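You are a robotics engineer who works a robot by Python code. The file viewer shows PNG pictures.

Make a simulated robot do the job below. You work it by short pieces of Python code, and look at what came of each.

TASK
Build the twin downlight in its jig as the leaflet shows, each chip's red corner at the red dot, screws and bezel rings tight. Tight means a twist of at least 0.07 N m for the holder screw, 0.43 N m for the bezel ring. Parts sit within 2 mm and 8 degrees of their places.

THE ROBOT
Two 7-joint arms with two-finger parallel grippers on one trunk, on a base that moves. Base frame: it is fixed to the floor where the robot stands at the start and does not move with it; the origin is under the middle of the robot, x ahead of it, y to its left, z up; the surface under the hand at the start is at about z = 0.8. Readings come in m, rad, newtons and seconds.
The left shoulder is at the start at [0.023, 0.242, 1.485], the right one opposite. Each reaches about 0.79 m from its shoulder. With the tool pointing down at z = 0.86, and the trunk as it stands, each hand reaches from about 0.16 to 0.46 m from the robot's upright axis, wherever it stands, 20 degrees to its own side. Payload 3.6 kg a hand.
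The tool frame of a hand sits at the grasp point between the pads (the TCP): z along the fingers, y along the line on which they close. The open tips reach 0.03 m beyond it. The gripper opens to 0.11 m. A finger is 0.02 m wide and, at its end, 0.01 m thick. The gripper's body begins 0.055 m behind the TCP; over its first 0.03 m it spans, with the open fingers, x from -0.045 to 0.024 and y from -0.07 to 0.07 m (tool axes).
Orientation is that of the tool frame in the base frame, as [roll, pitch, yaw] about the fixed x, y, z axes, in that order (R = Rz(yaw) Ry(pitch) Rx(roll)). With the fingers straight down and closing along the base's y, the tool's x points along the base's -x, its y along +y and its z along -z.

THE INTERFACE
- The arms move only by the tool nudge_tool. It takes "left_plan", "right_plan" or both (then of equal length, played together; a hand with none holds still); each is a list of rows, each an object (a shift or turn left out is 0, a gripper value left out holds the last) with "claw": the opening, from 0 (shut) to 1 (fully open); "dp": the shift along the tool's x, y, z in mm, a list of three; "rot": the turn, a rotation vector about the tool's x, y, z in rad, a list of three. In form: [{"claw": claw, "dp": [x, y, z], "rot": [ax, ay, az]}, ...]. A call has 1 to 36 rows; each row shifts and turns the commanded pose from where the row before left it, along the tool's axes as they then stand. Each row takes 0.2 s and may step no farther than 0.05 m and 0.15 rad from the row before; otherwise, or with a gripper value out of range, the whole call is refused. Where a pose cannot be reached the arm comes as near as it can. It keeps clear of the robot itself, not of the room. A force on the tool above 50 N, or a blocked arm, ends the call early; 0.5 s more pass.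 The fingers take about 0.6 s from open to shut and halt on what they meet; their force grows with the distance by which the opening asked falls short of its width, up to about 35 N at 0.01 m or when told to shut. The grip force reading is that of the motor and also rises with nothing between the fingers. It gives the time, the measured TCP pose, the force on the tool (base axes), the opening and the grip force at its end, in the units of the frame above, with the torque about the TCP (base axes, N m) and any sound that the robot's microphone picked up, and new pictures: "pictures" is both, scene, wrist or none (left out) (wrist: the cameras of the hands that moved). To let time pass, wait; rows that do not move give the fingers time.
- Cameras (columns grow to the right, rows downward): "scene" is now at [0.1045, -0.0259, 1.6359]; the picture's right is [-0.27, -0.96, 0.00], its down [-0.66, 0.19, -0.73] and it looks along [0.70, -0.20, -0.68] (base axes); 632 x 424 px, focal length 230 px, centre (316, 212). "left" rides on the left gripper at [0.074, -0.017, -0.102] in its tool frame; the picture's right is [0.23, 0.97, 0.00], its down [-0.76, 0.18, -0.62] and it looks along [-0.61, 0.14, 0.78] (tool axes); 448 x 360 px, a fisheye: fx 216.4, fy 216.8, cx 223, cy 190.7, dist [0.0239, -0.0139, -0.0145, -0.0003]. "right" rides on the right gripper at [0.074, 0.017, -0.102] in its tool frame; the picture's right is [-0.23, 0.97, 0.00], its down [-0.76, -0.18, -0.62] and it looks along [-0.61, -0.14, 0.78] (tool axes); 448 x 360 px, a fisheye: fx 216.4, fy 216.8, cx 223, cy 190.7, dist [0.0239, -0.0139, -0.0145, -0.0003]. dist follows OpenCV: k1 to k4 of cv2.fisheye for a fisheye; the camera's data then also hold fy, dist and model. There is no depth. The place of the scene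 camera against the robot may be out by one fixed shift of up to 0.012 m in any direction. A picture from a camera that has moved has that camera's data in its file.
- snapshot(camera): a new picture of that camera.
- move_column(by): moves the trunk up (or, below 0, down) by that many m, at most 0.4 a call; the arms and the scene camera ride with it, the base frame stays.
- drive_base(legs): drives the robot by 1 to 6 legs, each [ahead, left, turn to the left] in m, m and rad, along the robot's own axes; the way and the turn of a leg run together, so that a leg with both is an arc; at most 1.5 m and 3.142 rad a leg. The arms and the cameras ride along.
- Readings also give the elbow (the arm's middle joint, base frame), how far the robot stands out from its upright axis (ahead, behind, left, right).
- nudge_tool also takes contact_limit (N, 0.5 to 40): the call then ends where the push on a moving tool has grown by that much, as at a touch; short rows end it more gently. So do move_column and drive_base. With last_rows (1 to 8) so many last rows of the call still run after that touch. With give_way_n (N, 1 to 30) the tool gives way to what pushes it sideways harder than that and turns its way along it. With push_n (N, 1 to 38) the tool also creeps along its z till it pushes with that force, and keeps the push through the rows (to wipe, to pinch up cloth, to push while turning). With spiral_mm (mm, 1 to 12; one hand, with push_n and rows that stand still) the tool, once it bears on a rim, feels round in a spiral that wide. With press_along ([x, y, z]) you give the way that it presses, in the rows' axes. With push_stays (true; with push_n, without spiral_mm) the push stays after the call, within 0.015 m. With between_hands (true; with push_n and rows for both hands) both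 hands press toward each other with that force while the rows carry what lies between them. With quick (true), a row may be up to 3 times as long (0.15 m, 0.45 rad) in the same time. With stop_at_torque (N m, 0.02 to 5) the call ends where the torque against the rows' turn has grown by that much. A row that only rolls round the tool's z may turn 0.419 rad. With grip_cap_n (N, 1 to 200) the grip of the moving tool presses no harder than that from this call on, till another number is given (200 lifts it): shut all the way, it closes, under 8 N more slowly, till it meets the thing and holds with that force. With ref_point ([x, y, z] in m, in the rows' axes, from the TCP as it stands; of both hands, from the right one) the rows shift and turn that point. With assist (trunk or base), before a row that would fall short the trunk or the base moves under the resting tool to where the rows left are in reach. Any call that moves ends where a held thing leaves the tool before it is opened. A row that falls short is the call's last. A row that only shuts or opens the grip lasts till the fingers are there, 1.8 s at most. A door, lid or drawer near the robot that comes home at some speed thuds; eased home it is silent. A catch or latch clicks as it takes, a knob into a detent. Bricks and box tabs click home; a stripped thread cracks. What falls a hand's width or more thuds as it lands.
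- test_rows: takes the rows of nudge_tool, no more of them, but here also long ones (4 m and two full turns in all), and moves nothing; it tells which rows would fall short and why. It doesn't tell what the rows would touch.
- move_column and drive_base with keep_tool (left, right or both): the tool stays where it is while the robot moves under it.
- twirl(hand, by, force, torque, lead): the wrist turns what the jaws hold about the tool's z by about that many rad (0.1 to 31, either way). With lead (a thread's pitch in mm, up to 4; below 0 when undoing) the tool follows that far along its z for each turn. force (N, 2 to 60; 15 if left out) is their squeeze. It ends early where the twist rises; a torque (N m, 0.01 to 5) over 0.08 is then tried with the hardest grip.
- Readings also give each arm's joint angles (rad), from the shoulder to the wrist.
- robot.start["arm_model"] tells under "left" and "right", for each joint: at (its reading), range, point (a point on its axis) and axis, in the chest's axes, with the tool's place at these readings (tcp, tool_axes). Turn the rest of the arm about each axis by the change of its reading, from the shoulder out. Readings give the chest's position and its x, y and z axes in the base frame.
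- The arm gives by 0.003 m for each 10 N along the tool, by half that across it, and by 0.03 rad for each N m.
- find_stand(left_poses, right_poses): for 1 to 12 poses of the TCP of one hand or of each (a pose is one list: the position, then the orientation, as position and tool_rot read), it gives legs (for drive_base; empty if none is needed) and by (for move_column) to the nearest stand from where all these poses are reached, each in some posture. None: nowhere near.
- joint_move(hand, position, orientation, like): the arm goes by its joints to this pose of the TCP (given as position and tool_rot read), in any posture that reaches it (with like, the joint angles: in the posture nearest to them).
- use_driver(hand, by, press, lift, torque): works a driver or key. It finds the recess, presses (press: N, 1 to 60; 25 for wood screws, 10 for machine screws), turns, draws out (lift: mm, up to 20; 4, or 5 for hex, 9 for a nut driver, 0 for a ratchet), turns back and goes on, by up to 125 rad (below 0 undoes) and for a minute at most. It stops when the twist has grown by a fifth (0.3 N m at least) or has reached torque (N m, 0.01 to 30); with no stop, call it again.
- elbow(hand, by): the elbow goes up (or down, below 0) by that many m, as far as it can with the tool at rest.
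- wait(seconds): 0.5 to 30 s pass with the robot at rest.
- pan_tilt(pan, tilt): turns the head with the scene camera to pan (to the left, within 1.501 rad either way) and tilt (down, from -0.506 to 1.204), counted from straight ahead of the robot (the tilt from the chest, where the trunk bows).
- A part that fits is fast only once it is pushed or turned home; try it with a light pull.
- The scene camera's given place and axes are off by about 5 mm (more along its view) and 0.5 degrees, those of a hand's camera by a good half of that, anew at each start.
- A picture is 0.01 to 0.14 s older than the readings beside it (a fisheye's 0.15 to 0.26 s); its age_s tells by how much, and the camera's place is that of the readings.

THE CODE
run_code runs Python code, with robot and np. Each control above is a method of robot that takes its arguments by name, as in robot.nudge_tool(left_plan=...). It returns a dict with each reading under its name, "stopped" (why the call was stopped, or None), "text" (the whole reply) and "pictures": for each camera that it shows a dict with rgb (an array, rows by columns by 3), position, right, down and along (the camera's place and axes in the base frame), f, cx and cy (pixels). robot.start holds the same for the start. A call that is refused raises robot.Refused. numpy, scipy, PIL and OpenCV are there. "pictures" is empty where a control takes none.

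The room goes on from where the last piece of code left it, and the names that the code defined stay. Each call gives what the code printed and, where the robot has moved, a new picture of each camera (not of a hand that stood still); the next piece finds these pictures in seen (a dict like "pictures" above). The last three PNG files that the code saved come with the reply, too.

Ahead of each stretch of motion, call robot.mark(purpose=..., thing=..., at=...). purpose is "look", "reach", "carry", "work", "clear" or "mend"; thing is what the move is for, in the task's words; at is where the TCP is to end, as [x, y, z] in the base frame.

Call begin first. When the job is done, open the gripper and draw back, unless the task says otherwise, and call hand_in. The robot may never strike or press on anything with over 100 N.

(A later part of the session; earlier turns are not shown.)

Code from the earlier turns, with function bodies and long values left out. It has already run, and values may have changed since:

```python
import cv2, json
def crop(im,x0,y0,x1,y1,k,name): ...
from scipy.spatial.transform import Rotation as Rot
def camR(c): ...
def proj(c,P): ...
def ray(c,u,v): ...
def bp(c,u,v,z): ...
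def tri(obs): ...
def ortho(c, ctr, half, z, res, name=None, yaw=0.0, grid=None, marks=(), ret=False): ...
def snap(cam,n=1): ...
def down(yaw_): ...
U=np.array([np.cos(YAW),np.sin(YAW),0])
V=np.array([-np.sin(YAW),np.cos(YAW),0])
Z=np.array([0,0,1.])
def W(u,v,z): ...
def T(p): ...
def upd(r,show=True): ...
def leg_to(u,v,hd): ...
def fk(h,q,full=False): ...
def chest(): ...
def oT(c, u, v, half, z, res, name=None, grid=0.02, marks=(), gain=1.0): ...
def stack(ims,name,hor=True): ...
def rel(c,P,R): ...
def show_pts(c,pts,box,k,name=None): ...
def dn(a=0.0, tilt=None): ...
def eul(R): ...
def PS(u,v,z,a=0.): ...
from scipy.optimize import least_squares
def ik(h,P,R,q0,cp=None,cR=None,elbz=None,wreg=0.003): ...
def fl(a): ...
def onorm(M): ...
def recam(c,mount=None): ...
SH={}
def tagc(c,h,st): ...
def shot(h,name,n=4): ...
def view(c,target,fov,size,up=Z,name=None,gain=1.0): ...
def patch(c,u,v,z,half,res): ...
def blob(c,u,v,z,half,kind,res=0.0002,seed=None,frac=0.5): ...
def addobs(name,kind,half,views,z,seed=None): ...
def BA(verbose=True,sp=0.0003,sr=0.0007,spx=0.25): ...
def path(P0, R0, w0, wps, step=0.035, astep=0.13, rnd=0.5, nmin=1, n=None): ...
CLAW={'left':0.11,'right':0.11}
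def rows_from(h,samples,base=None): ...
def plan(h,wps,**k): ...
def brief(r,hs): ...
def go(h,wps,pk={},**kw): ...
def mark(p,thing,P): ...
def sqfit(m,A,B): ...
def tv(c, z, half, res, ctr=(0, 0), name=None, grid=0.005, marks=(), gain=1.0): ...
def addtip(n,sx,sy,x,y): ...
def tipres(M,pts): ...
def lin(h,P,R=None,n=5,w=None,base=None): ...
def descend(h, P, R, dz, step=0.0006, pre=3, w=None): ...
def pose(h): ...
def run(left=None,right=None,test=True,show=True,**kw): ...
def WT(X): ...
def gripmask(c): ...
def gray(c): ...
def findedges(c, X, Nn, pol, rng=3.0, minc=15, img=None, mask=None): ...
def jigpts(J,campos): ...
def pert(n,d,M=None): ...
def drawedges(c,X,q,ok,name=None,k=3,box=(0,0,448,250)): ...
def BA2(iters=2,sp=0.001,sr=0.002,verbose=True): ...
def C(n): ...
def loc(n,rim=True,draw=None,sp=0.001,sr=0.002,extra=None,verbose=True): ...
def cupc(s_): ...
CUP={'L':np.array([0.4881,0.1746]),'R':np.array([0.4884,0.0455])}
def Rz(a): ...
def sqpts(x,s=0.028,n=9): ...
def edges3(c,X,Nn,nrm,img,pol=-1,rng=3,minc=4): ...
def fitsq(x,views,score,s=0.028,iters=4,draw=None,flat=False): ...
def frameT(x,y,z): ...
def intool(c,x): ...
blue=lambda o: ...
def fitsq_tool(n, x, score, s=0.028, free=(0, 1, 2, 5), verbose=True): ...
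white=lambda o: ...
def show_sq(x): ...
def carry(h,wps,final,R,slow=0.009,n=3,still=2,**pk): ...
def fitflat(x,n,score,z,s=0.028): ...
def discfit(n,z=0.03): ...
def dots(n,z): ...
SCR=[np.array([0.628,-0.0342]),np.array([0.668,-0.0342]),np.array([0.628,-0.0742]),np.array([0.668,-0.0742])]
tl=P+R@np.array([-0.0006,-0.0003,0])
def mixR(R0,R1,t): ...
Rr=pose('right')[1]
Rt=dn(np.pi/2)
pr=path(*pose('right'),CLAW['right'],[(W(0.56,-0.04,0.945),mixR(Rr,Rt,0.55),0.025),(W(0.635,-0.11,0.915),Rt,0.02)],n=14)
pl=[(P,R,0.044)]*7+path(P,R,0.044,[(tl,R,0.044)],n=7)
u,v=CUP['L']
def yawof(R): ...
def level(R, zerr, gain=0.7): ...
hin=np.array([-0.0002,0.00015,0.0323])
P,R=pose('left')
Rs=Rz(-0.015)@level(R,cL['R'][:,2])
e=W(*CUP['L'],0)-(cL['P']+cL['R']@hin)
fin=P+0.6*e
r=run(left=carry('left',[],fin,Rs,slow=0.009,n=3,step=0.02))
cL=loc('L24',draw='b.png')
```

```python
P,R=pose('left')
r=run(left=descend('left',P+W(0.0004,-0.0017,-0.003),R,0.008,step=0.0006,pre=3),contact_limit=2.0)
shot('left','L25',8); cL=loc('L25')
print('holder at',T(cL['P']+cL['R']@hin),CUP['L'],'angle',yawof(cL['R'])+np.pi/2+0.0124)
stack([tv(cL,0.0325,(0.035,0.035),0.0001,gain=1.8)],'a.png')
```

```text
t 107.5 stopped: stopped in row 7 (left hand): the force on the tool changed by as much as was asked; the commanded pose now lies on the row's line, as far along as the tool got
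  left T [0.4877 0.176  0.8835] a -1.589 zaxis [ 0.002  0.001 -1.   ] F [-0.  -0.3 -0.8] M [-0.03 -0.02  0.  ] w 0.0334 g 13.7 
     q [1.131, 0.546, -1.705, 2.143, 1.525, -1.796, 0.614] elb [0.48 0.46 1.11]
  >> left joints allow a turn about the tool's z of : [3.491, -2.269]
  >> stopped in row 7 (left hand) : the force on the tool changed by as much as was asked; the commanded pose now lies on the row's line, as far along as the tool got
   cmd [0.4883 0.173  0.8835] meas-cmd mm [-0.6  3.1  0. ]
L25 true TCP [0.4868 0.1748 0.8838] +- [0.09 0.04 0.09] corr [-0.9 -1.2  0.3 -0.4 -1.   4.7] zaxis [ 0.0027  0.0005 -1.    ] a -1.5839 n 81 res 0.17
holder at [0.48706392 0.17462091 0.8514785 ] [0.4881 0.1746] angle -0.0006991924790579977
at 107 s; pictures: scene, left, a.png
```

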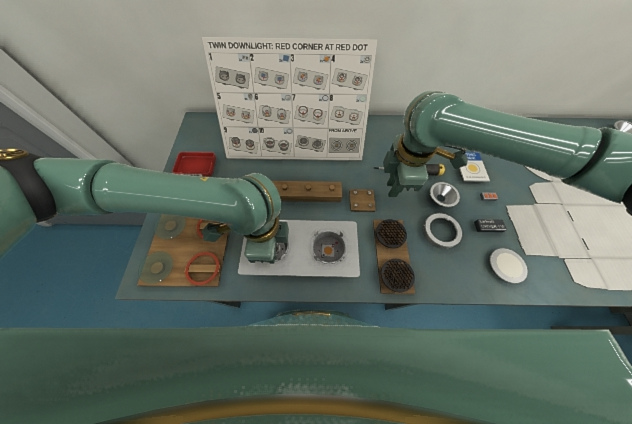

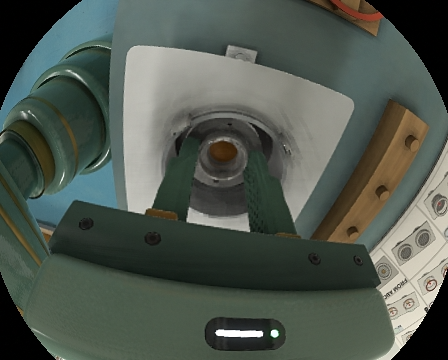

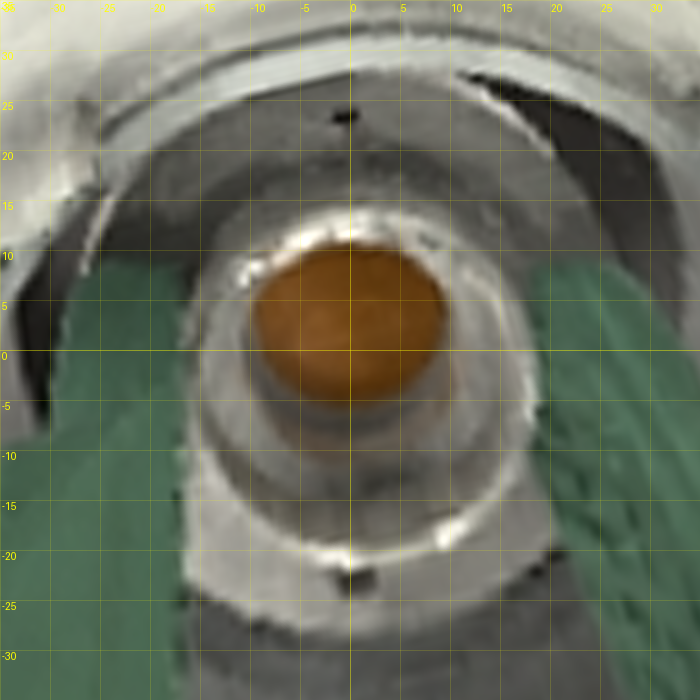

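```python
P,R=pose('left')
rows=rows_from('left',lin('left',P+W(0.0007,0.0,0.0),R,1))+[{}]+[{'dp':[0,0,0.6]} for _ in range(12)]
r=run(left=rows,contact_limit=2.5)
shot('left','L26',8); cL=loc('L26')
print('holder at',T(cL['P']+cL['R']@hin),CUP['L'],'angle',yawof(cL['R'])+np.pi/2+0.0124)
stack([tv(cL,0.0325,(0.035,0.035),0.0001,gain=1.8)],'a.png')
```

```text
t 110.5 stopped: stopped in row 12 (left hand): the force on the tool changed by as much as was asked; the commanded pose now lies on the row's line, as far along as the tool got
  left T [0.4891 0.174  0.88  ] a -1.589 zaxis [ 0.002 -0.001 -1.   ] F [-0.3  0.1  1.3] M [-0.01 -0.01  0.  ] w 0.0334 g 13.5 
     q [1.124, 0.545, -1.705, 2.131, 1.517, -1.789, 0.604] elb [0.49 0.46 1.11]
  >> left joints allow a turn about the tool's z of : [3.491, -2.269]
  >> stopped in row 12 (left hand) : the force on the tool changed by as much as was asked; the commanded pose now lies on the row's line, as far along as the tool got
   cmd [0.489 0.173 0.88 ] meas-cmd mm [0.1 1.1 0. ]
L26 true TCP [0.4884 0.1742 0.8801] +- [0.09 0.04 0.1 ] corr [-0.6  0.1  0.1  0.3 -0.3  4.9] zaxis [ 0.0019 -0.0007 -1.    ] a -1.5837 n 71 res 0.18
holder at [0.4886341  0.17395119 0.84781967] [0.4881 0.1746] angle -0.0004657168213845989
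at 110 s; pictures: scene, left, a.png
```

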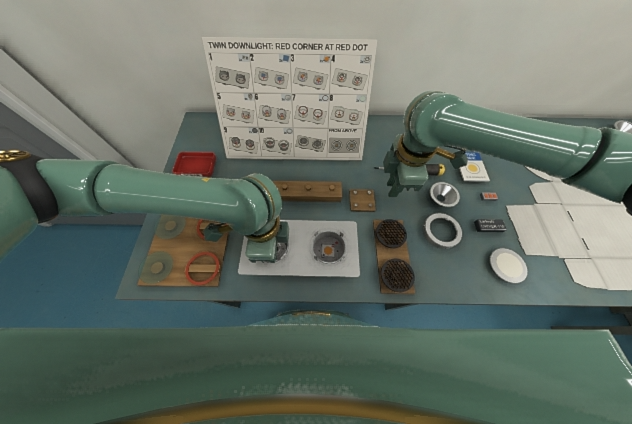

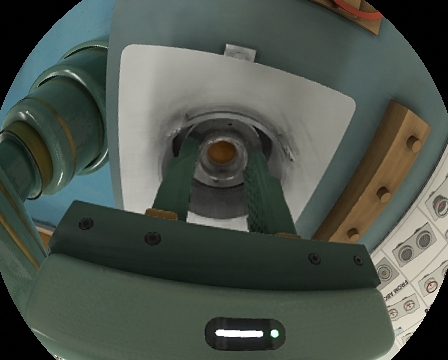

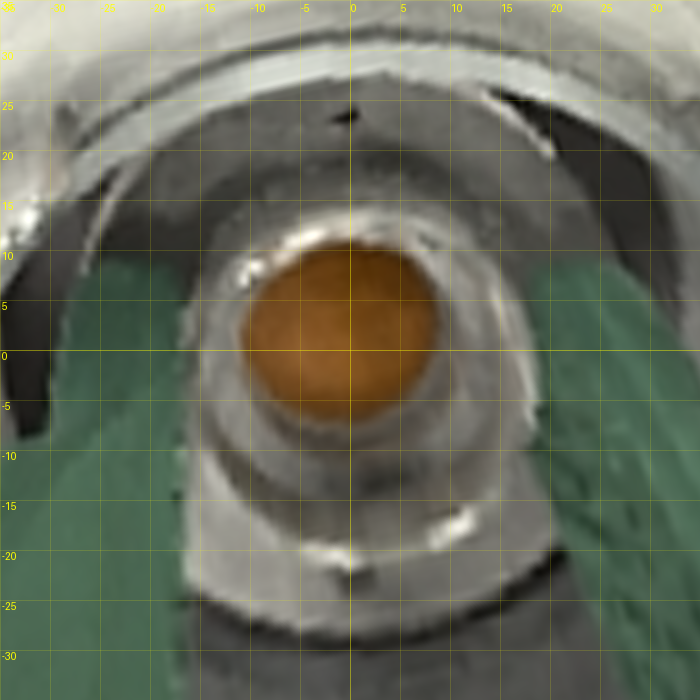

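```python
P,R=pose('left')
r=run(left=rows_from('left',lin('left',P+W(-0.0002,0.0005,0.0),R,1))+[{},{},{}])
shot('left','L27',8); cL=loc('L27')
print('holder at',T(cL['P']+cL['R']@hin),CUP['L'],'angle',yawof(cL['R'])+np.pi/2+0.0124)
stack([tv(cL,0.0325,(0.035,0.035),0.0001,gain=1.8)],'a.png')
```

```text
t 111.3 stopped: None
  left T [0.4885 0.1752 0.8799] a -1.589 zaxis [ 0.002  0.001 -1.   ] F [0.2 0.1 0. ] M [-0.01 -0.02  0.  ] w 0.0334 g 13.2 
     q [1.124, 0.548, -1.707, 2.136, 1.517, -1.789, 0.606] elb [0.48 0.46 1.11]
  >> left_mean force : [-0.34, 0.11, -0.07]
  >> right_mean force : [0.03, -0.01, -0.06]
  >> left joints allow a turn about the tool's z of : [3.491, -2.269]
   cmd [0.4888 0.1735 0.88  ] meas-cmd mm [-0.3  1.8 -0.1]
L27 true TCP [0.4878 0.1751 0.8806] +- [0.09 0.04 0.1 ] corr [-0.7 -0.1  0.7  0.2 -0.4  5.3] zaxis [ 0.002   0.0012 -1.    ] a -1.5833 n 72 res 0.20
holder at [0.48801319 0.17498332 0.84834228] [0.4881 0.1746] angle -9.031752166107666e-05
at 111 s; pictures: scene, a.png
```

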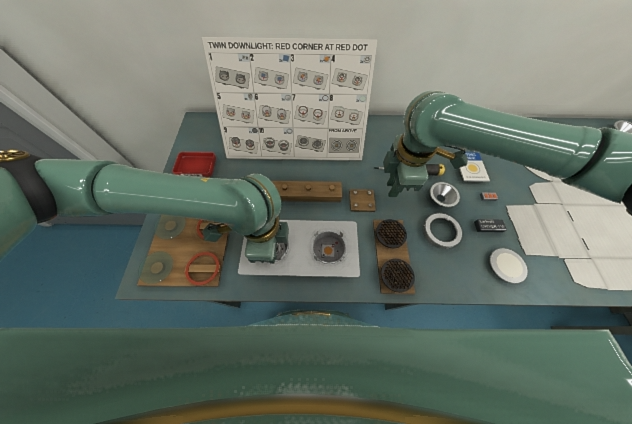

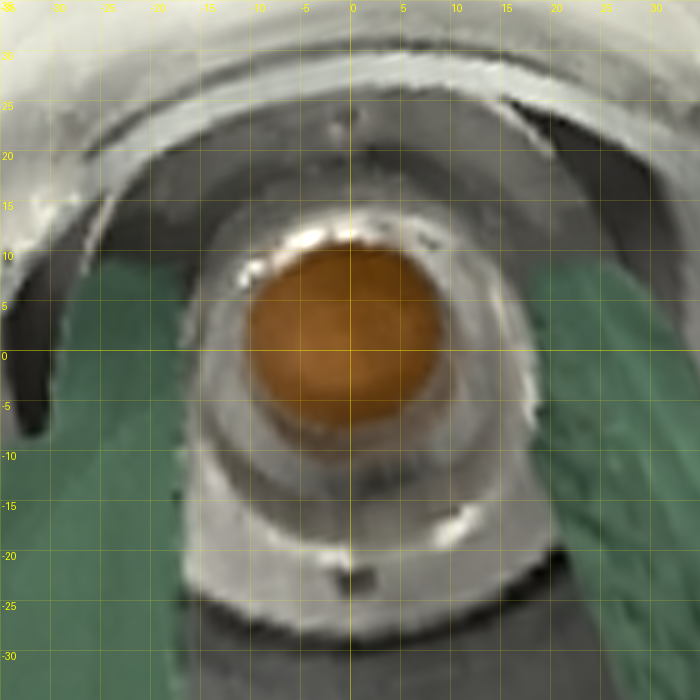

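```python
P,R=pose('left')
mark('clear','holder 1',P+Z*0.06)
r=run(left=[{'dp':[0,0,0.5]},{'claw':0.038/0.11},{}]+plan('left',[(P+Z*0.06,None)],step=0.025)+[{},{}])
shot('left','L28',8); cL=loc('L28')
u,v=CUP['L']
I1=oT(cL,u,v,0.036,0.8478,0.0001,grid=0.01,gain=1.5,marks=[(u,v+.022,.0022),(u,v-.022,.0022),(u,v,0.028)],name='a.png')
stack([oT(C(n),0.665,0.425,0.04,0.8054,0.00016,grid=0.01) for n in ('L1','L3','L20')],'b.png')
```

```text
t 113.4 stopped: None
  left T [0.4867 0.1765 0.9415] a -1.589 zaxis [-0.001 -0.001 -1.   ] F [ 0.7  0.1 -0.7] M [-0.03 -0.01 -0.03] w 0.0383 g 0.2 
     q [1.283, 0.559, -1.682, 2.257, 1.717, -1.864, 0.717] elb [0.5  0.47 1.15]
  >> left_mean force : [-0.13, 0.35, 0.65]
  >> right_mean force : [-0.26, 0.34, -0.29]
  >> left joints allow a turn about the tool's z of : [3.84, -2.269]
   cmd [0.4888 0.1735 0.9395] meas-cmd mm [-2.1  3.   2. ]
L28 true TCP [0.4871 0.1762 0.9413] +- [0.17 0.14 0.14] corr [ 0.4 -0.3 -0.2  0.1 -0.6  4.7] zaxis [ 0.     -0.0009 -1.    ] a -1.5839 n 95 res 0.15
at 113 s; pictures: scene, left, a.png, b.png
```

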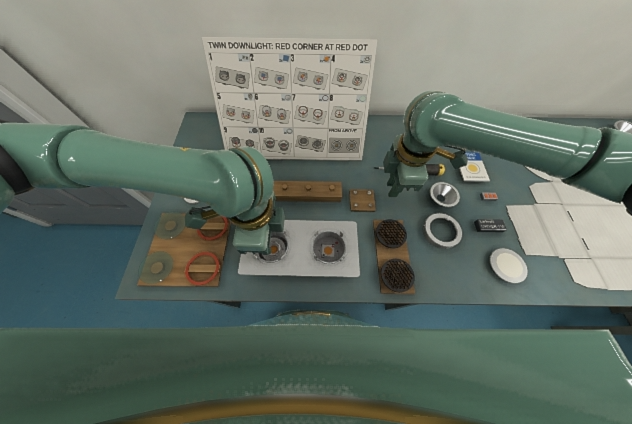

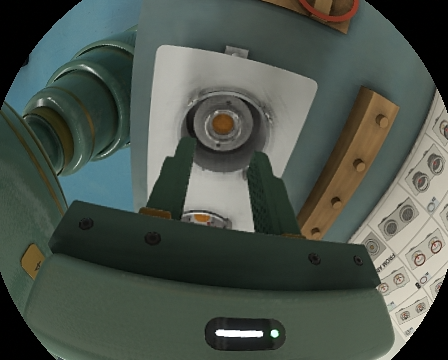

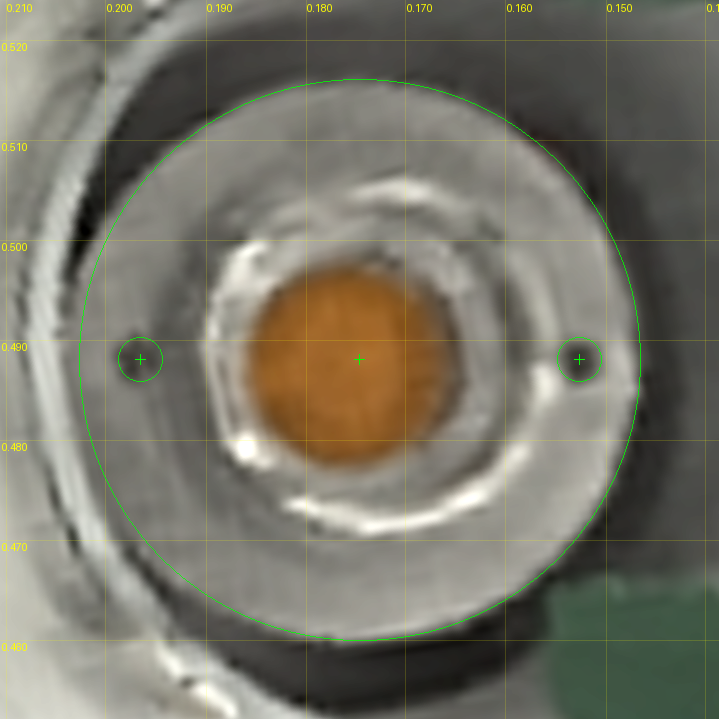

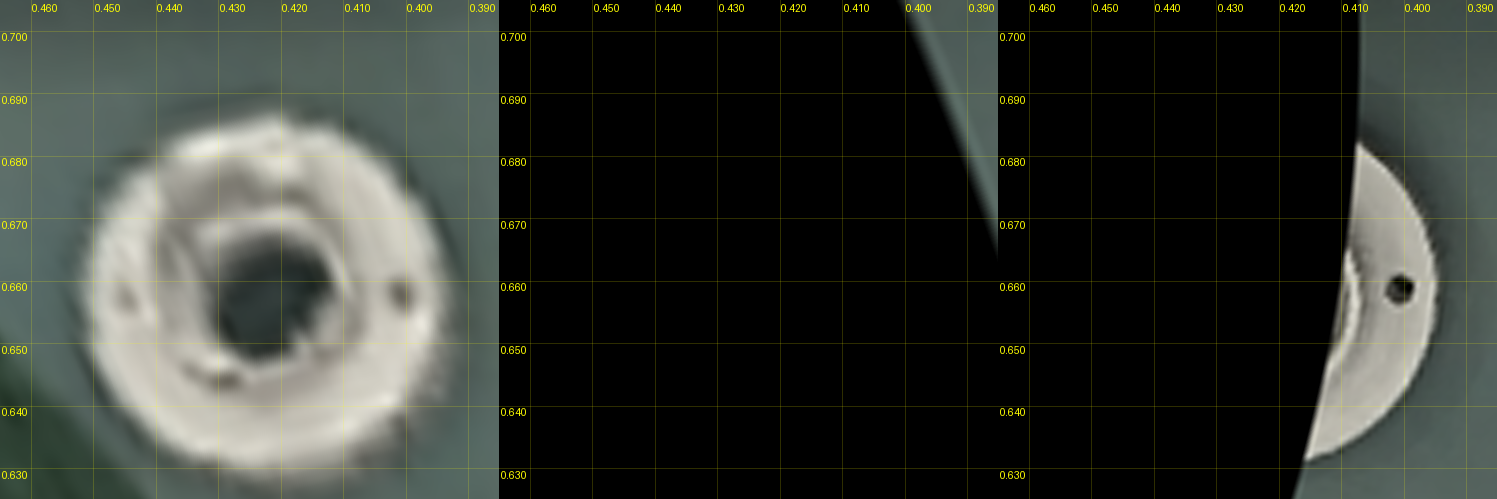

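```python
H1=np.array([0.658,0.4228]); RH=dn(-np.pi/2+0.025)
mark('reach','holder 2',W(*H1,0.838))
r=run(left=carry('left',[(W(0.56,0.28,0.945),mixR(pose('left')[1],RH,0.5),0.044),(W(H1[0]-0.01,H1[1]-0.012,0.91),RH,0.044)],W(H1[0],H1[1]-0.0005,0.849),RH,slow=0.012,step=0.035))
shot('left','L29',6)
tv(C('L29'),0.0435,(0.04,0.04),0.0001,name='a.png',gain=1.2)
```

```text
t 116.7 stopped: None
  left T [0.6601 0.4236 0.8491] a -1.554 zaxis [ 0.006 -0.009 -1.   ] F [-0.2  0.6  0.4] M [ 0.04  0.02 -0.01] w 0.0432 g 0.1 
     q [1.086, 0.915, -1.442, 1.489, 1.655, -1.433, -0.543] elb [0.42 0.55 1.14]
  >> left_mean force : [-0.21, -0.16, -0.05]
  >> right_mean force : [0.26, 0.48, -0.33]
  >> left joints allow a turn about the tool's z of : [2.443, -3.491]
   cmd [0.658  0.4223 0.849 ] meas-cmd mm [2.1 1.3 0.1]
at 117 s; pictures: scene, left, a.png
```

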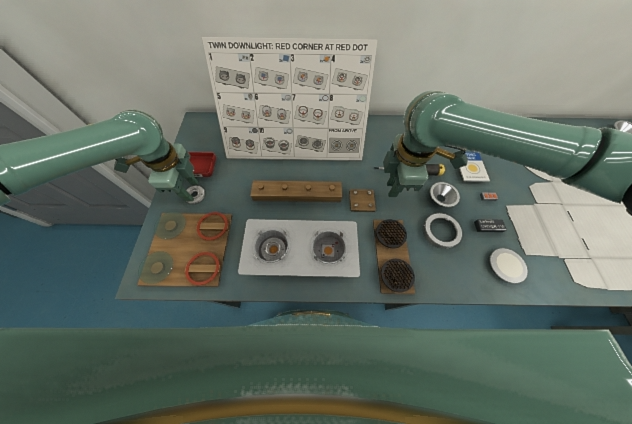

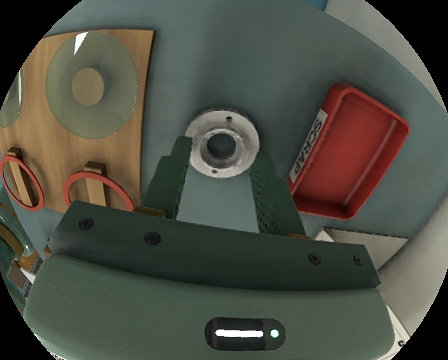

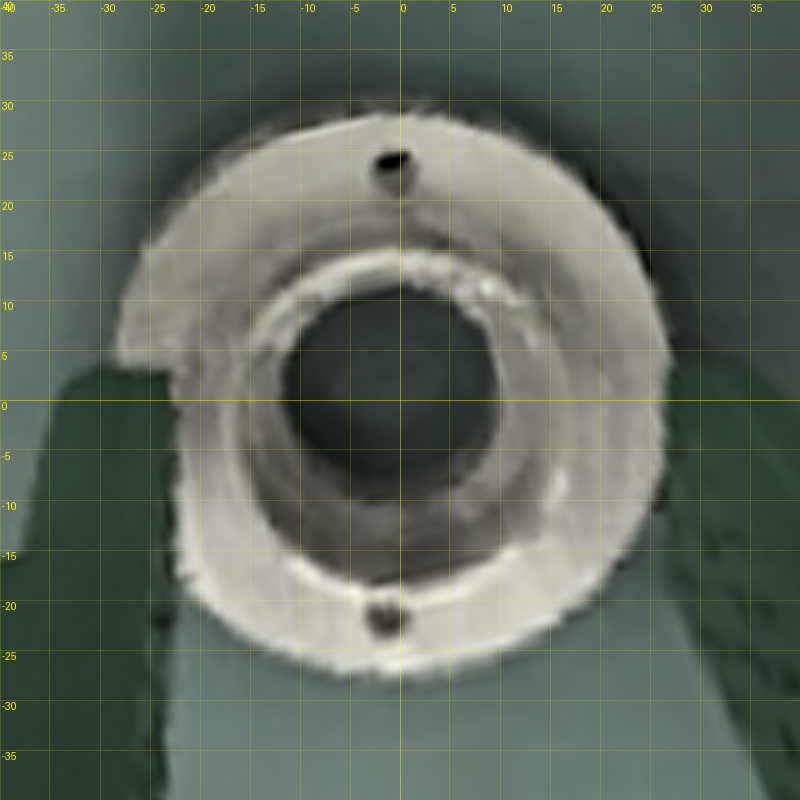

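```python
P,R=pose('left')
r=run(left=rows_from('left',lin('left',P+R@np.array([0.0005,-0.0004,0.0108]),R,3))+[{},{'claw':0.0},{}],grip_cap_n=15)
assert 0.031<r['left_gripper_width']<0.036
shot('left','L30',6)
P,R=pose('left'); u,v=CUP['R']; Rs=Rz(0.016)@level(dn(-np.pi/2),W(0.004,-0.004,-1)); fin=W(u,v-0.0005,0.889)
mark('carry','holder 2',W(u,v,0.88))
r=run(left=carry('left',[(P+W(-0.003,0,0.05),None),(W(0.60,0.25,0.95),Rs),(W(u+0.01,v+0.02,0.95),Rs),(fin+Z*0.04,Rs)],fin,Rs,slow=0.009,n=3,step=0.035))
shot('left','L31',8); cL=loc('L31')
stack([tv(C(n),0.0325,(0.035,0.035),0.0001,gain=g) for n,g in(('L30',1.2),('L31',1.8))],'a.png')
```

```text
t 118.9 stopped: None
  left T [0.6585 0.4223 0.8385] a -1.554 zaxis [ 0.004 -0.009 -1.   ] F [-0.2 -1.1  2.2] M [-0.02 -0.04  0.03] w 0.0331 g 12.9 
     q [1.068, 0.901, -1.442, 1.47, 1.639, -1.414, -0.555] elb [0.42 0.55 1.14]
  >> left_mean force : [0.11, -0.17, 0.7]
  >> right_mean force : [-0.12, 0.03, -0.19]
  >> left joints allow a turn about the tool's z of : [2.443, -3.491]
   cmd [0.6576 0.4228 0.8382] meas-cmd mm [ 1.  -0.5  0.3]
t 123.2 stopped: None
  left T [0.4878 0.0456 0.8879] a -1.559 zaxis [ 0.003 -0.004 -1.   ] F [ 0.2  0.8 -0.7] M [-0.02  0.02  0.01] w 0.0331 g 12.5 
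     q [1.203, 0.115, -1.754, 1.847, 1.623, -1.791, 0.784] elb [0.52 0.33 1.12]
  >> left_mean force : [0.18, -0.52, -0.25]
  >> right_mean force : [0.18, 0.08, 0.02]
  >> left joints allow a turn about the tool's z of : [3.665, -2.094]
   cmd [0.4884 0.045  0.889 ] meas-cmd mm [-0.6  0.6 -1.1]
L31 true TCP [0.488  0.0469 0.8884] +- [0.1  0.06 0.08] corr [ 0.2  1.3  0.5  2.2 -2.   5.9] zaxis [ 0.0046 -0.0018 -1.    ] a -1.5527 n 86 res 0.17
at 123 s; pictures: scene, left, a.png
```

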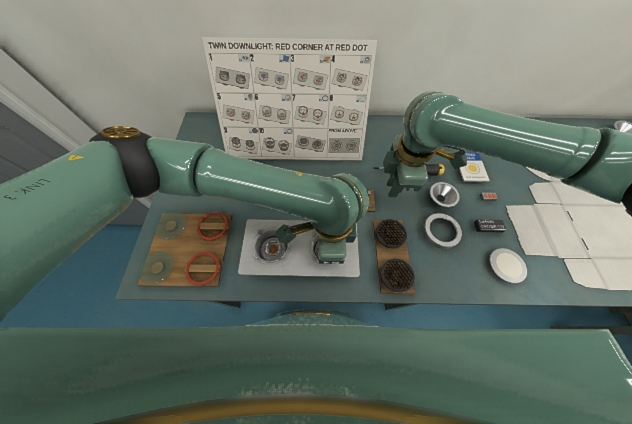

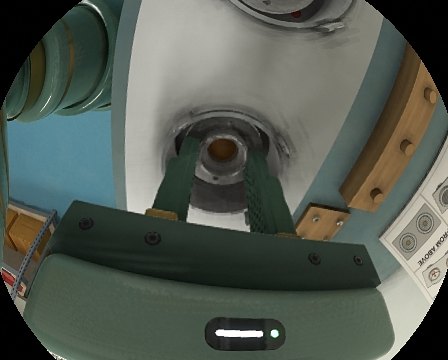

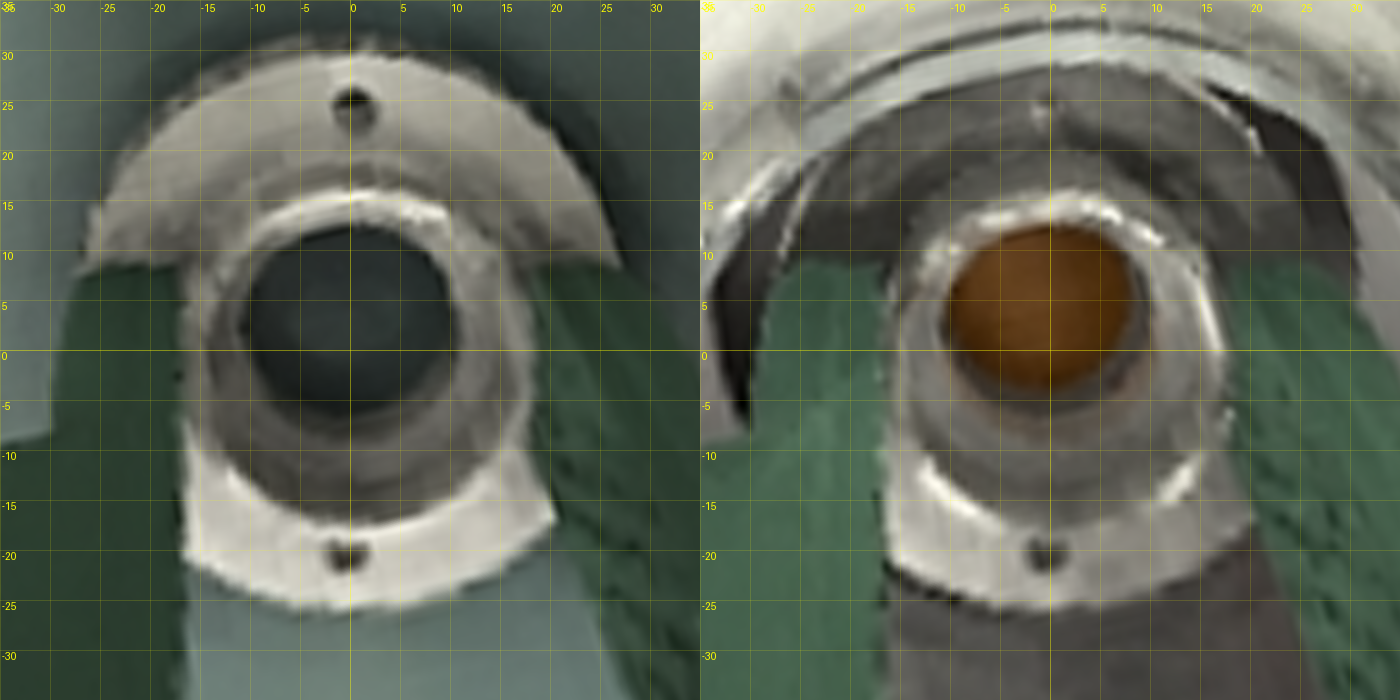

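```python
def fitcirc_tool(n,x,r,angs,img=None,pol=-1,free=(0,1,2),verbose=True,minc=8,rng=3):
    c=C(n); im=gray(c) if img is None else img; x=np.array(list(x)+[r],float); free=list(free); M=np.stack([U,V,Z],1)
    e=np.stack([np.cos(angs),np.sin(angs),0*angs],1)
    tb=lambda x:(c['P']+(x[:3]+x[3]*e)@c['R'].T)@M
    for it in range(4):
        q,nn,ok=edges3(c,tb(x),e@c['R'].T@M,c['R'][:,2]@M,im,pol=pol,rng=rng if it<2 else 1.5,minc=minc)
        def f(y):
            x2=x.copy(); x2[free]=y; return ((proj(c,WT(tb(x2)))-q)*nn).sum(1)[ok]
        s_=least_squares(f,x[free],loss='soft_l1',f_scale=0.3,x_scale=1e-3); x[free]=s_.x
    if verbose: print(n,'circle in tool mm',np.round(x*1e3,2),'n',ok.sum(),'res %.2f'%(1.5*np.median(abs(s_.fun))))
    return x
an=np.radians(np.r_[np.arange(0,60,3),np.arange(150,215,3)])
for n,x0 in(('L20',[-.0006,-.0003,.08]),('L21',[-.0006,.0017,.0325]),('L22',[-.0002,0,.0323]),('L29',[.0005,-.001,.0435]),('L30',[.002,0,.0325])):
    fitcirc_tool(n,x0,0.028,an)
```

```text
L20 circle in tool mm [-0.31 -0.22 79.17 28.  ] n 42 res 0.15
L21 circle in tool mm [-0.23  1.88 32.11 28.  ] n 42 res 0.22
L22 circle in tool mm [ 0.13  0.16 31.94 28.  ] n 41 res 0.18
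L29 circle in tool mm [ 0.75 -0.78 43.21 28.  ] n 42 res 0.25
L30 circle in tool mm [ 1.3   0.4  33.53 28.  ] n 41 res 0.25
at 123 s; pictures: none, as the robot has not moved
```

```python
hin=np.array([0.001,0.00015,0.0339]); print(T(cL['P']+cL['R']@hin))
P,R=pose('left')
r=run(left=descend('left',P+W(0.0001,-0.0019,-0.002),R,0.009,step=0.0006,pre=3),contact_limit=2.2)
shot('left','L32',8); cL=loc('L32')
print('holder at',T(cL['P']+cL['R']@hin),CUP['R'],'angle',yawof(cL['R'])+np.pi/2-0.015)
stack([tv(cL,0.0335,(0.035,0.035),0.0001,gain=1.8)],'a.png')
```

```text
[0.48826973 0.04783956 0.85446774]
t 127.0 stopped: stopped in row 16 (left hand): the force on the tool changed by as much as was asked; the commanded pose now lies on the row's line, as far along as the tool got
  left T [0.4869 0.0443 0.8816] a -1.559 zaxis [ 0.006  0.    -1.   ] F [1.4 0.9 1.2] M [-0.   -0.09 -0.02] w 0.0331 g 13.3 
     q [1.187, 0.106, -1.761, 1.827, 1.6, -1.78, 0.775] elb [0.52 0.33 1.12]
  >> left joints allow a turn about the tool's z of : [3.665, -2.094]
  >> stopped in row 16 (left hand) : the force on the tool changed by as much as was asked; the commanded pose now lies on the row's line, as far along as the tool got
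   cmd [0.4885 0.0431 0.8816] meas-cmd mm [-1.6  1.2  0. ]
L32 true TCP [0.4874 0.0443 0.8812] +- [0.09 0.06 0.09] corr [ 0.5 -0.  -0.4 -0.8 -1.1  6.9] zaxis [ 0.0067 -0.0007 -1.    ] a -1.5517 n 75 res 0.17
holder at [0.48779301 0.04529906 0.84729453] [0.4884 0.0455] angle 0.004063730057767848
at 127 s; pictures: scene, left, a.png
```

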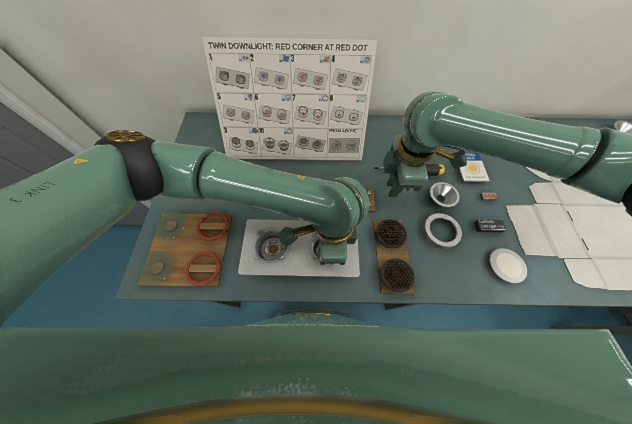

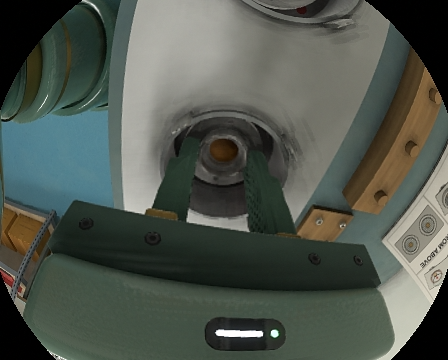

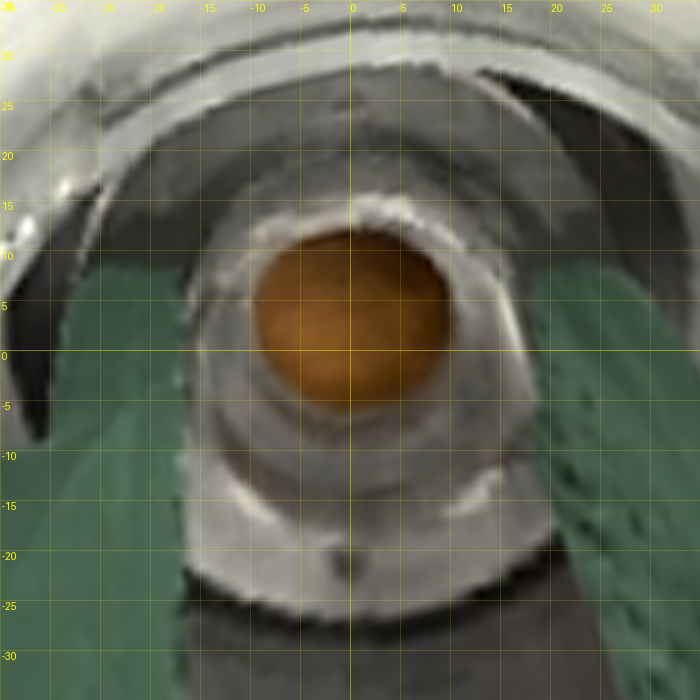

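```python
P,R=pose('left')
r=run(left=rows_from('left',lin('left',P+W(0.0004,0.0001,0.0),R,1))+[{},{},{}])
shot('left','L33',8); cL=loc('L33')
print('holder at',T(cL['P']+cL['R']@hin),CUP['R'],'angle',yawof(cL['R'])+np.pi/2-0.015)
```

```text
t 127.8 stopped: None
  left T [0.4871 0.0443 0.8817] a -1.559 zaxis [ 0.002 -0.001 -1.   ] F [-0.2  0.7  1.4] M [ 0.02 -0.01  0.02] w 0.0331 g 12.8 
     q [1.187, 0.106, -1.759, 1.824, 1.604, -1.778, 0.773] elb [0.52 0.33 1.12]
  >> left_mean force : [0.37, 0.1, 1.76]
  >> right_mean force : [-0.07, 0.04, -0.07]
  >> left joints allow a turn about the tool's z of : [3.665, -2.094]
   cmd [0.4889 0.0432 0.8816] meas-cmd mm [-1.8  1.1  0.1]
L33 true TCP [0.4876 0.0443 0.8813] +- [0.09 0.06 0.09] corr [ 0.5  0.  -0.4  0.  -1.4  6.7] zaxis [ 0.003  -0.0009 -1.    ] a -1.5519 n 74 res 0.18
holder at [0.48783907 0.04525823 0.84737817] [0.4884 0.0455] angle 0.003879706003196884
at 128 s; pictures: scene
```

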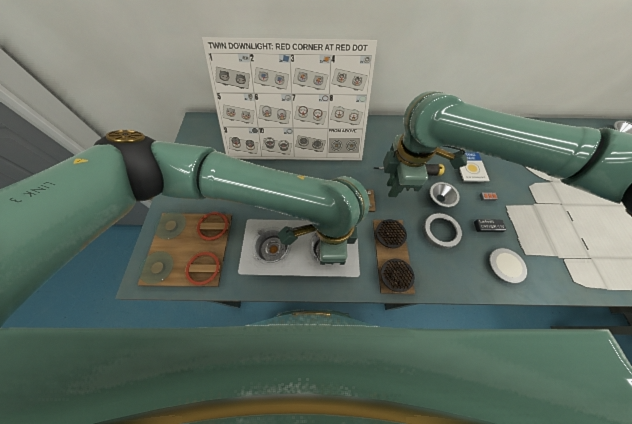

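```python
P,R=pose('left')
r=run(left=rows_from('left',lin('left',P+W(0.0003,0.0001,0.0003),R,1))+[{},{},{}])
shot('left','L34',8); cL=loc('L34')
print('holder at',T(cL['P']+cL['R']@hin),CUP['R'],'angle',yawof(cL['R'])+np.pi/2-0.015)
```

```text
t 128.7 stopped: None
  left T [0.4872 0.0442 0.8817] a -1.559 zaxis [ 0.002 -0.001 -1.   ] F [-0.8  0.2  0.8] M [ 0.02 -0.03  0.04] w 0.0331 g 12.8 
     q [1.187, 0.106, -1.759, 1.824, 1.604, -1.778, 0.771] elb [0.52 0.33 1.12]
  >> left_mean force : [-0.62, -0.07, 1.01]
  >> right_mean force : [0.05, 0.2, -0.25]
  >> left joints allow a turn about the tool's z of : [3.665, -2.094]
   cmd [0.4892 0.0433 0.8819] meas-cmd mm [-2.   0.9 -0.2]
L34 true TCP [0.4878 0.0442 0.8813] +- [0.09 0.06 0.09] corr [ 0.6  0.  -0.4  0.3 -1.6  6.8] zaxis [ 0.0032 -0.0007 -1.    ] a -1.5518 n 73 res 0.21
holder at [0.48800525 0.04519325 0.84736054] [0.4884 0.0455] angle 0.0039783724955894245
at 129 s; pictures: scene
```

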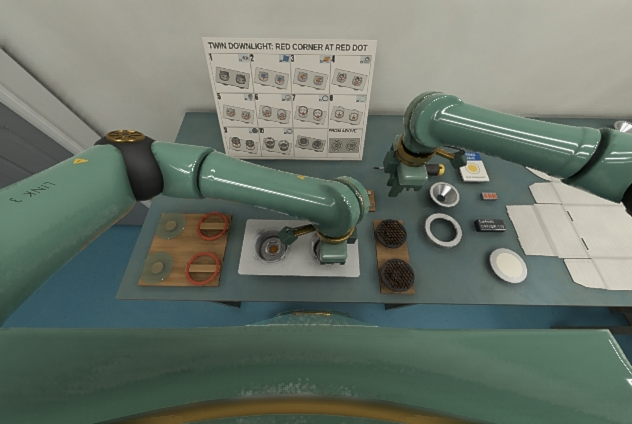

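```python
P,R=pose('left')
mark('clear','holder 2',P+Z*0.065)
r=run(left=[{'claw':0.038/0.11},{}]+plan('left',[(P+Z*0.065,None)],step=0.025)+[{},{}])
shot('left','L35',8); cL=loc('L35')
ims=[]
for k in 'LR':
    u,v=CUP[k]; ims.append(oT(cL,u,v,0.036,0.8478,0.0001,grid=0.01,gain=1.5,marks=[(u,v+.022,.0022),(u,v-.022,.0022),(u,v,0.028)]))
stack(ims,'a.png')
```

```text
t 130.8 stopped: None
  left T [0.4873 0.0461 0.9464] a -1.559 zaxis [ 0.002 -0.001 -1.   ] F [0.3 0.3 0. ] M [ 0.    0.06 -0.02] w 0.0381 g 0.1 
     q [1.347, 0.11, -1.717, 1.944, 1.796, -1.843, 0.88] elb [0.54 0.33 1.16]
  >> left_mean force : [0.01, 0.04, 0.19]
  >> right_mean force : [-0.38, -0.01, -0.35]
  >> left joints allow a turn about the tool's z of : [4.014, -2.094]
   cmd [0.4892 0.0433 0.9469] meas-cmd mm [-1.9  2.8 -0.5]
L35 true TCP [0.4887 0.0467 0.9463] +- [0.17 0.13 0.11] corr [ 1.4  0.6 -0.1 -1.6 -1.1  7.3] zaxis [ 0.0028 -0.0026 -1.    ] a -1.5513 n 129 res 0.19
at 131 s; pictures: scene, left, a.png
```

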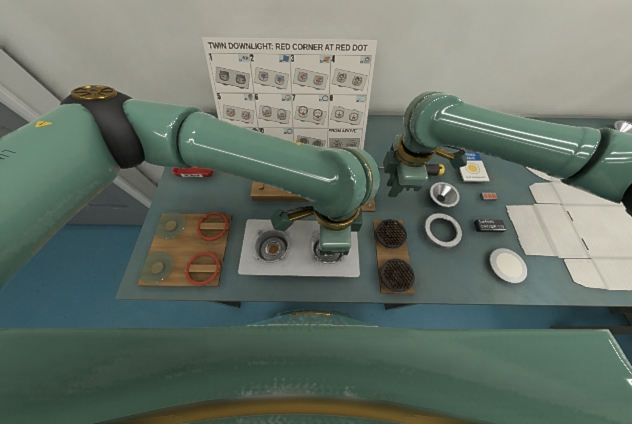

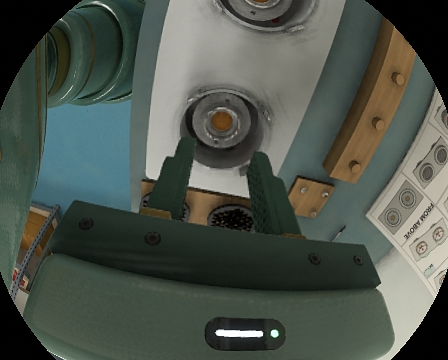

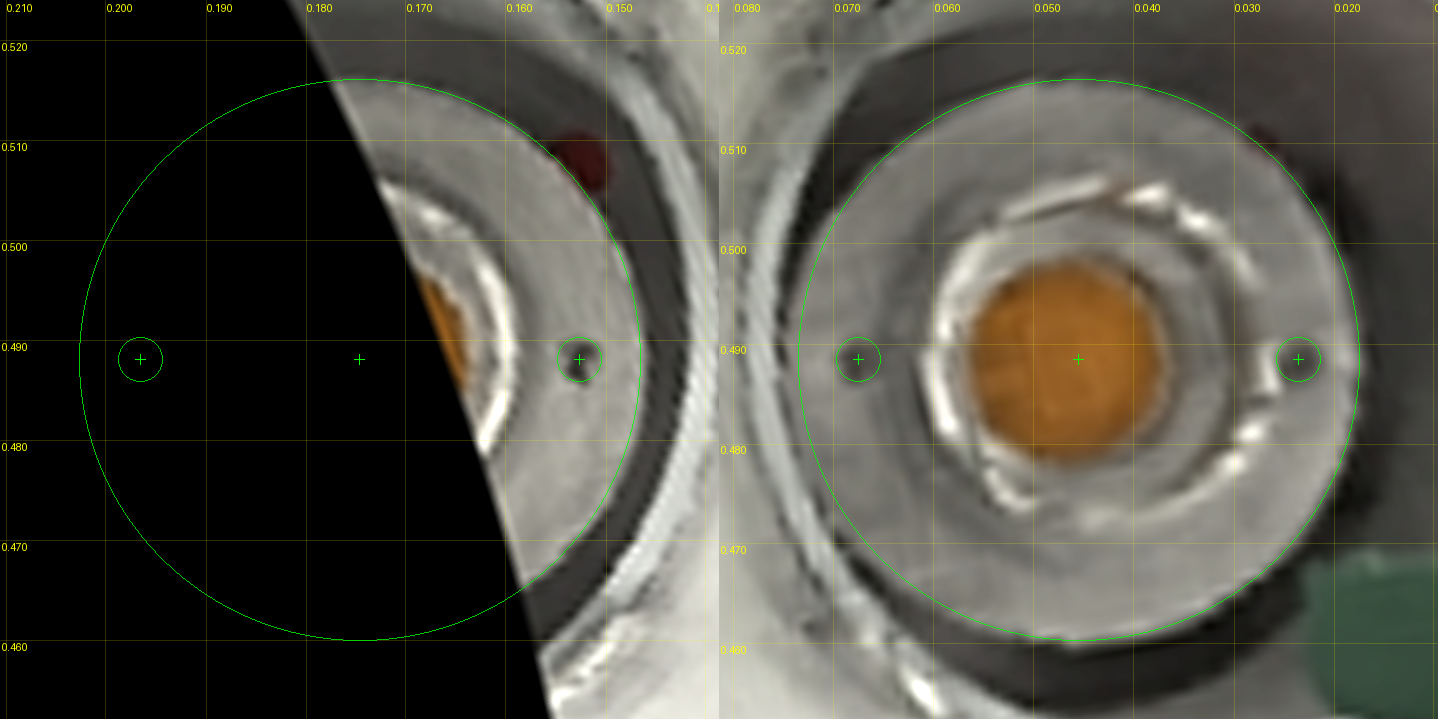

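```python
s0=SCR[2]
mark('reach','holder screw 1',W(*s0,0.842))
pl=path(*pose('left'),CLAW['left'],[(W(0.49,0.20,0.975),None,0.06),(W(0.50,0.37,0.98),dn(-np.pi/2),0.09)],n=12)
Rt=level(dn(np.pi/2+0.004),W(0.006,0.006,-1),0.5)
pr=path(*pose('right'),CLAW['right'],[(W(s0[0],s0[1]-0.003,0.885),Rt,0.02),(W(*s0,0.856),Rt,0.02)],n=8)
r=run(left=rows_from('left',pl),right=rows_from('right',pr))
shot('right','R25',8); shot('left','L36',6)
c=C('R25')
stack([tv(c,0.042,(0.035,0.035),0.0001,gain=1.3,ctr=(-0.01,0))],'a.png')
ims=[]
for n in('L17','L31','L32','L33','L35'):
    ims.append(view(C(n),W(0.628,-0.034,0.811),0.1,(300,300),gain=1.3)[0])
stack(ims,'b.png')
```

```text
t 133.7 stopped: None
  left T [0.4996 0.3723 0.9787] a -1.573 zaxis [ 0.002 -0.01  -1.   ] F [0.1 0.3 0.5] M [-0.01 -0.03  0.  ] w 0.0903 g 0.0 
     q [1.314, 1.295, -1.571, 2.386, 1.775, -1.684, 0.042] elb [0.35 0.61 1.22]
  right T [ 0.6276 -0.0748  0.8556] a 1.563 zaxis [ 0.004  0.006 -1.   ] F [-0.3 -0.9 -0.3] M [-0.01 -0.    0.01] w 0.0208 g 0.2 
     q [1.072, 0.618, -1.482, 1.695, 1.555, -1.646, 0.047] elb [ 0.48 -0.32  1.11]
  >> left joints allow a turn about the tool's z of : [2.967, -2.967]
  >> right joints allow a turn about the tool's z of : [2.967, -2.967]
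   cmd [0.5  0.37 0.98] meas-cmd mm [-0.4  2.3 -1.3]
   cmd [ 0.628  -0.0742  0.856 ] meas-cmd mm [-0.4 -0.6 -0.4]
at 134 s; pictures: scene, right, left, a.png, b.png
```

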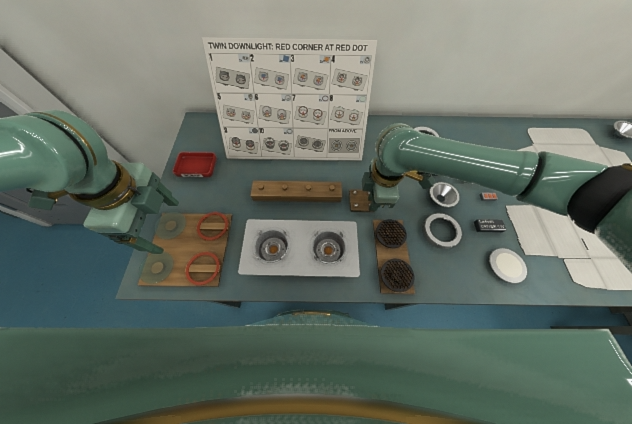

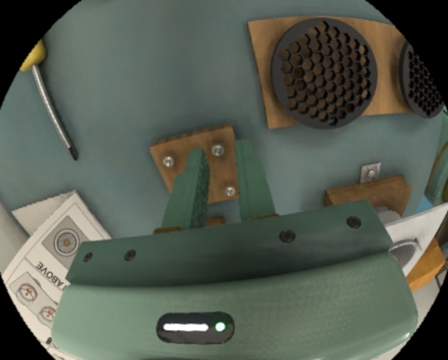

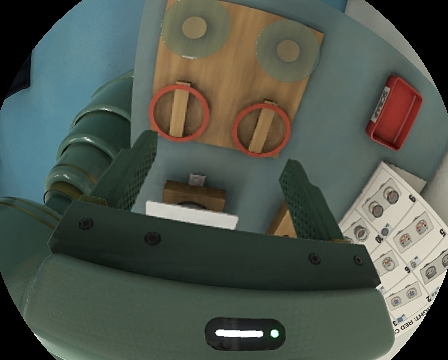

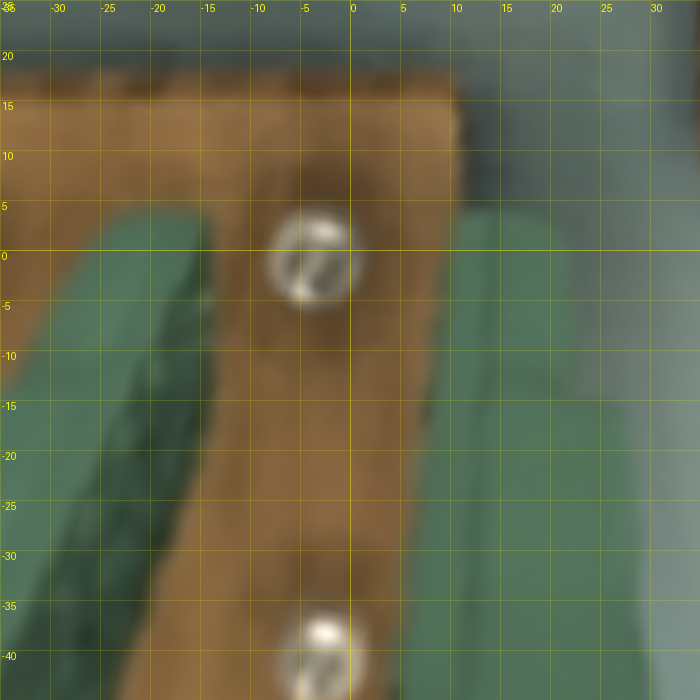

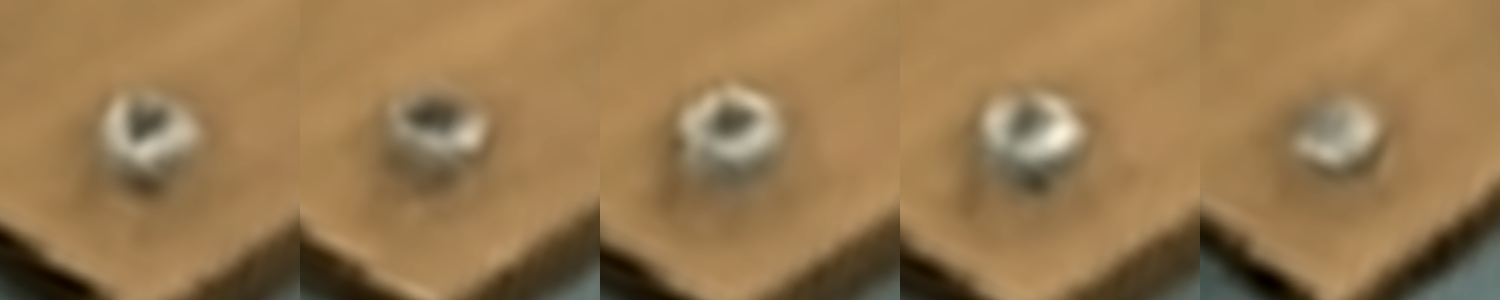

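```python
RECT={'block':dict(u=0.649,v=-0.054,a=0.,hu=0.032,hv=0.032,z=0.807),'rack':dict(u=0.668,v=0.133,a=0.,hu=0.025,hv=0.124,z=0.828),'lboard':dict(u=0.495,v=-0.098,a=0.,hu=0.097,hv=0.042,z=0.806)}
def rectpts(r,ds=0.004):
    cs,sn=np.cos(r['a']),np.sin(r['a']); Rz_=np.array([[cs,-sn,0],[sn,cs,0],[0,0,1]]); X=[];Nn=[]
    nu=r.setdefault('nu',int(2*r['hu']/ds)); nv=r.setdefault('nv',int(2*r['hv']/ds))
    for s_ in(-1,1):
        t=np.linspace(-1,1,nv+2)[1:-1]*r['hv']; X.append(np.stack([np.full(nv,s_*r['hu']),t,0*t],1)); Nn.append(np.tile([s_,0,0],(nv,1)))
        t=np.linspace(-1,1,nu+2)[1:-1]*r['hu']; X.append(np.stack([t,np.full(nu,s_*r['hv']),0*t],1)); Nn.append(np.tile([0,s_,0],(nu,1)))
    return np.concatenate(X)@Rz_.T+[r['u'],r['v'],r['z']],np.concatenate(Nn)@Rz_.T
def rectedges(c,r,rng):
    f=c.get('f32',c['rgb']).astype(np.float32); X,Nn=rectpts(r); q,nn,ok=findedges(c,X,Nn,-1,rng,minc=7,img=f[...,0])
    qi=(q-2.0*nn).astype(np.float32); col=cv2.remap(f,qi[:,0:1],qi[:,1:2],cv2.INTER_LINEAR)[:,0]
    qo=(q+2.5*nn).astype(np.float32); co=cv2.remap(f,qo[:,0:1],qo[:,1:2],cv2.INTER_LINEAR)[:,0]
    ok&=(col[:,0]>1.45*col[:,2])&(col[:,0]>85)&(co.max(1)>28)
    return q,nn,ok
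ims=[]
for n in('R25','R17','R4','L35'):
    c=C(n); L=[(rectpts(r)[0],)+rectedges(c,r,4) for r in RECT.values()]
    ims.append(drawedges(c,np.concatenate([l[0] for l in L]),np.concatenate([l[1] for l in L]),np.concatenate([l[3] for l in L]),k=3,box=(110,0,440,240)))
stack([stack(ims[:2],None),stack(ims[2:],None)],'a.png',False)
```

```text
at 134 s; pictures: a.png
```

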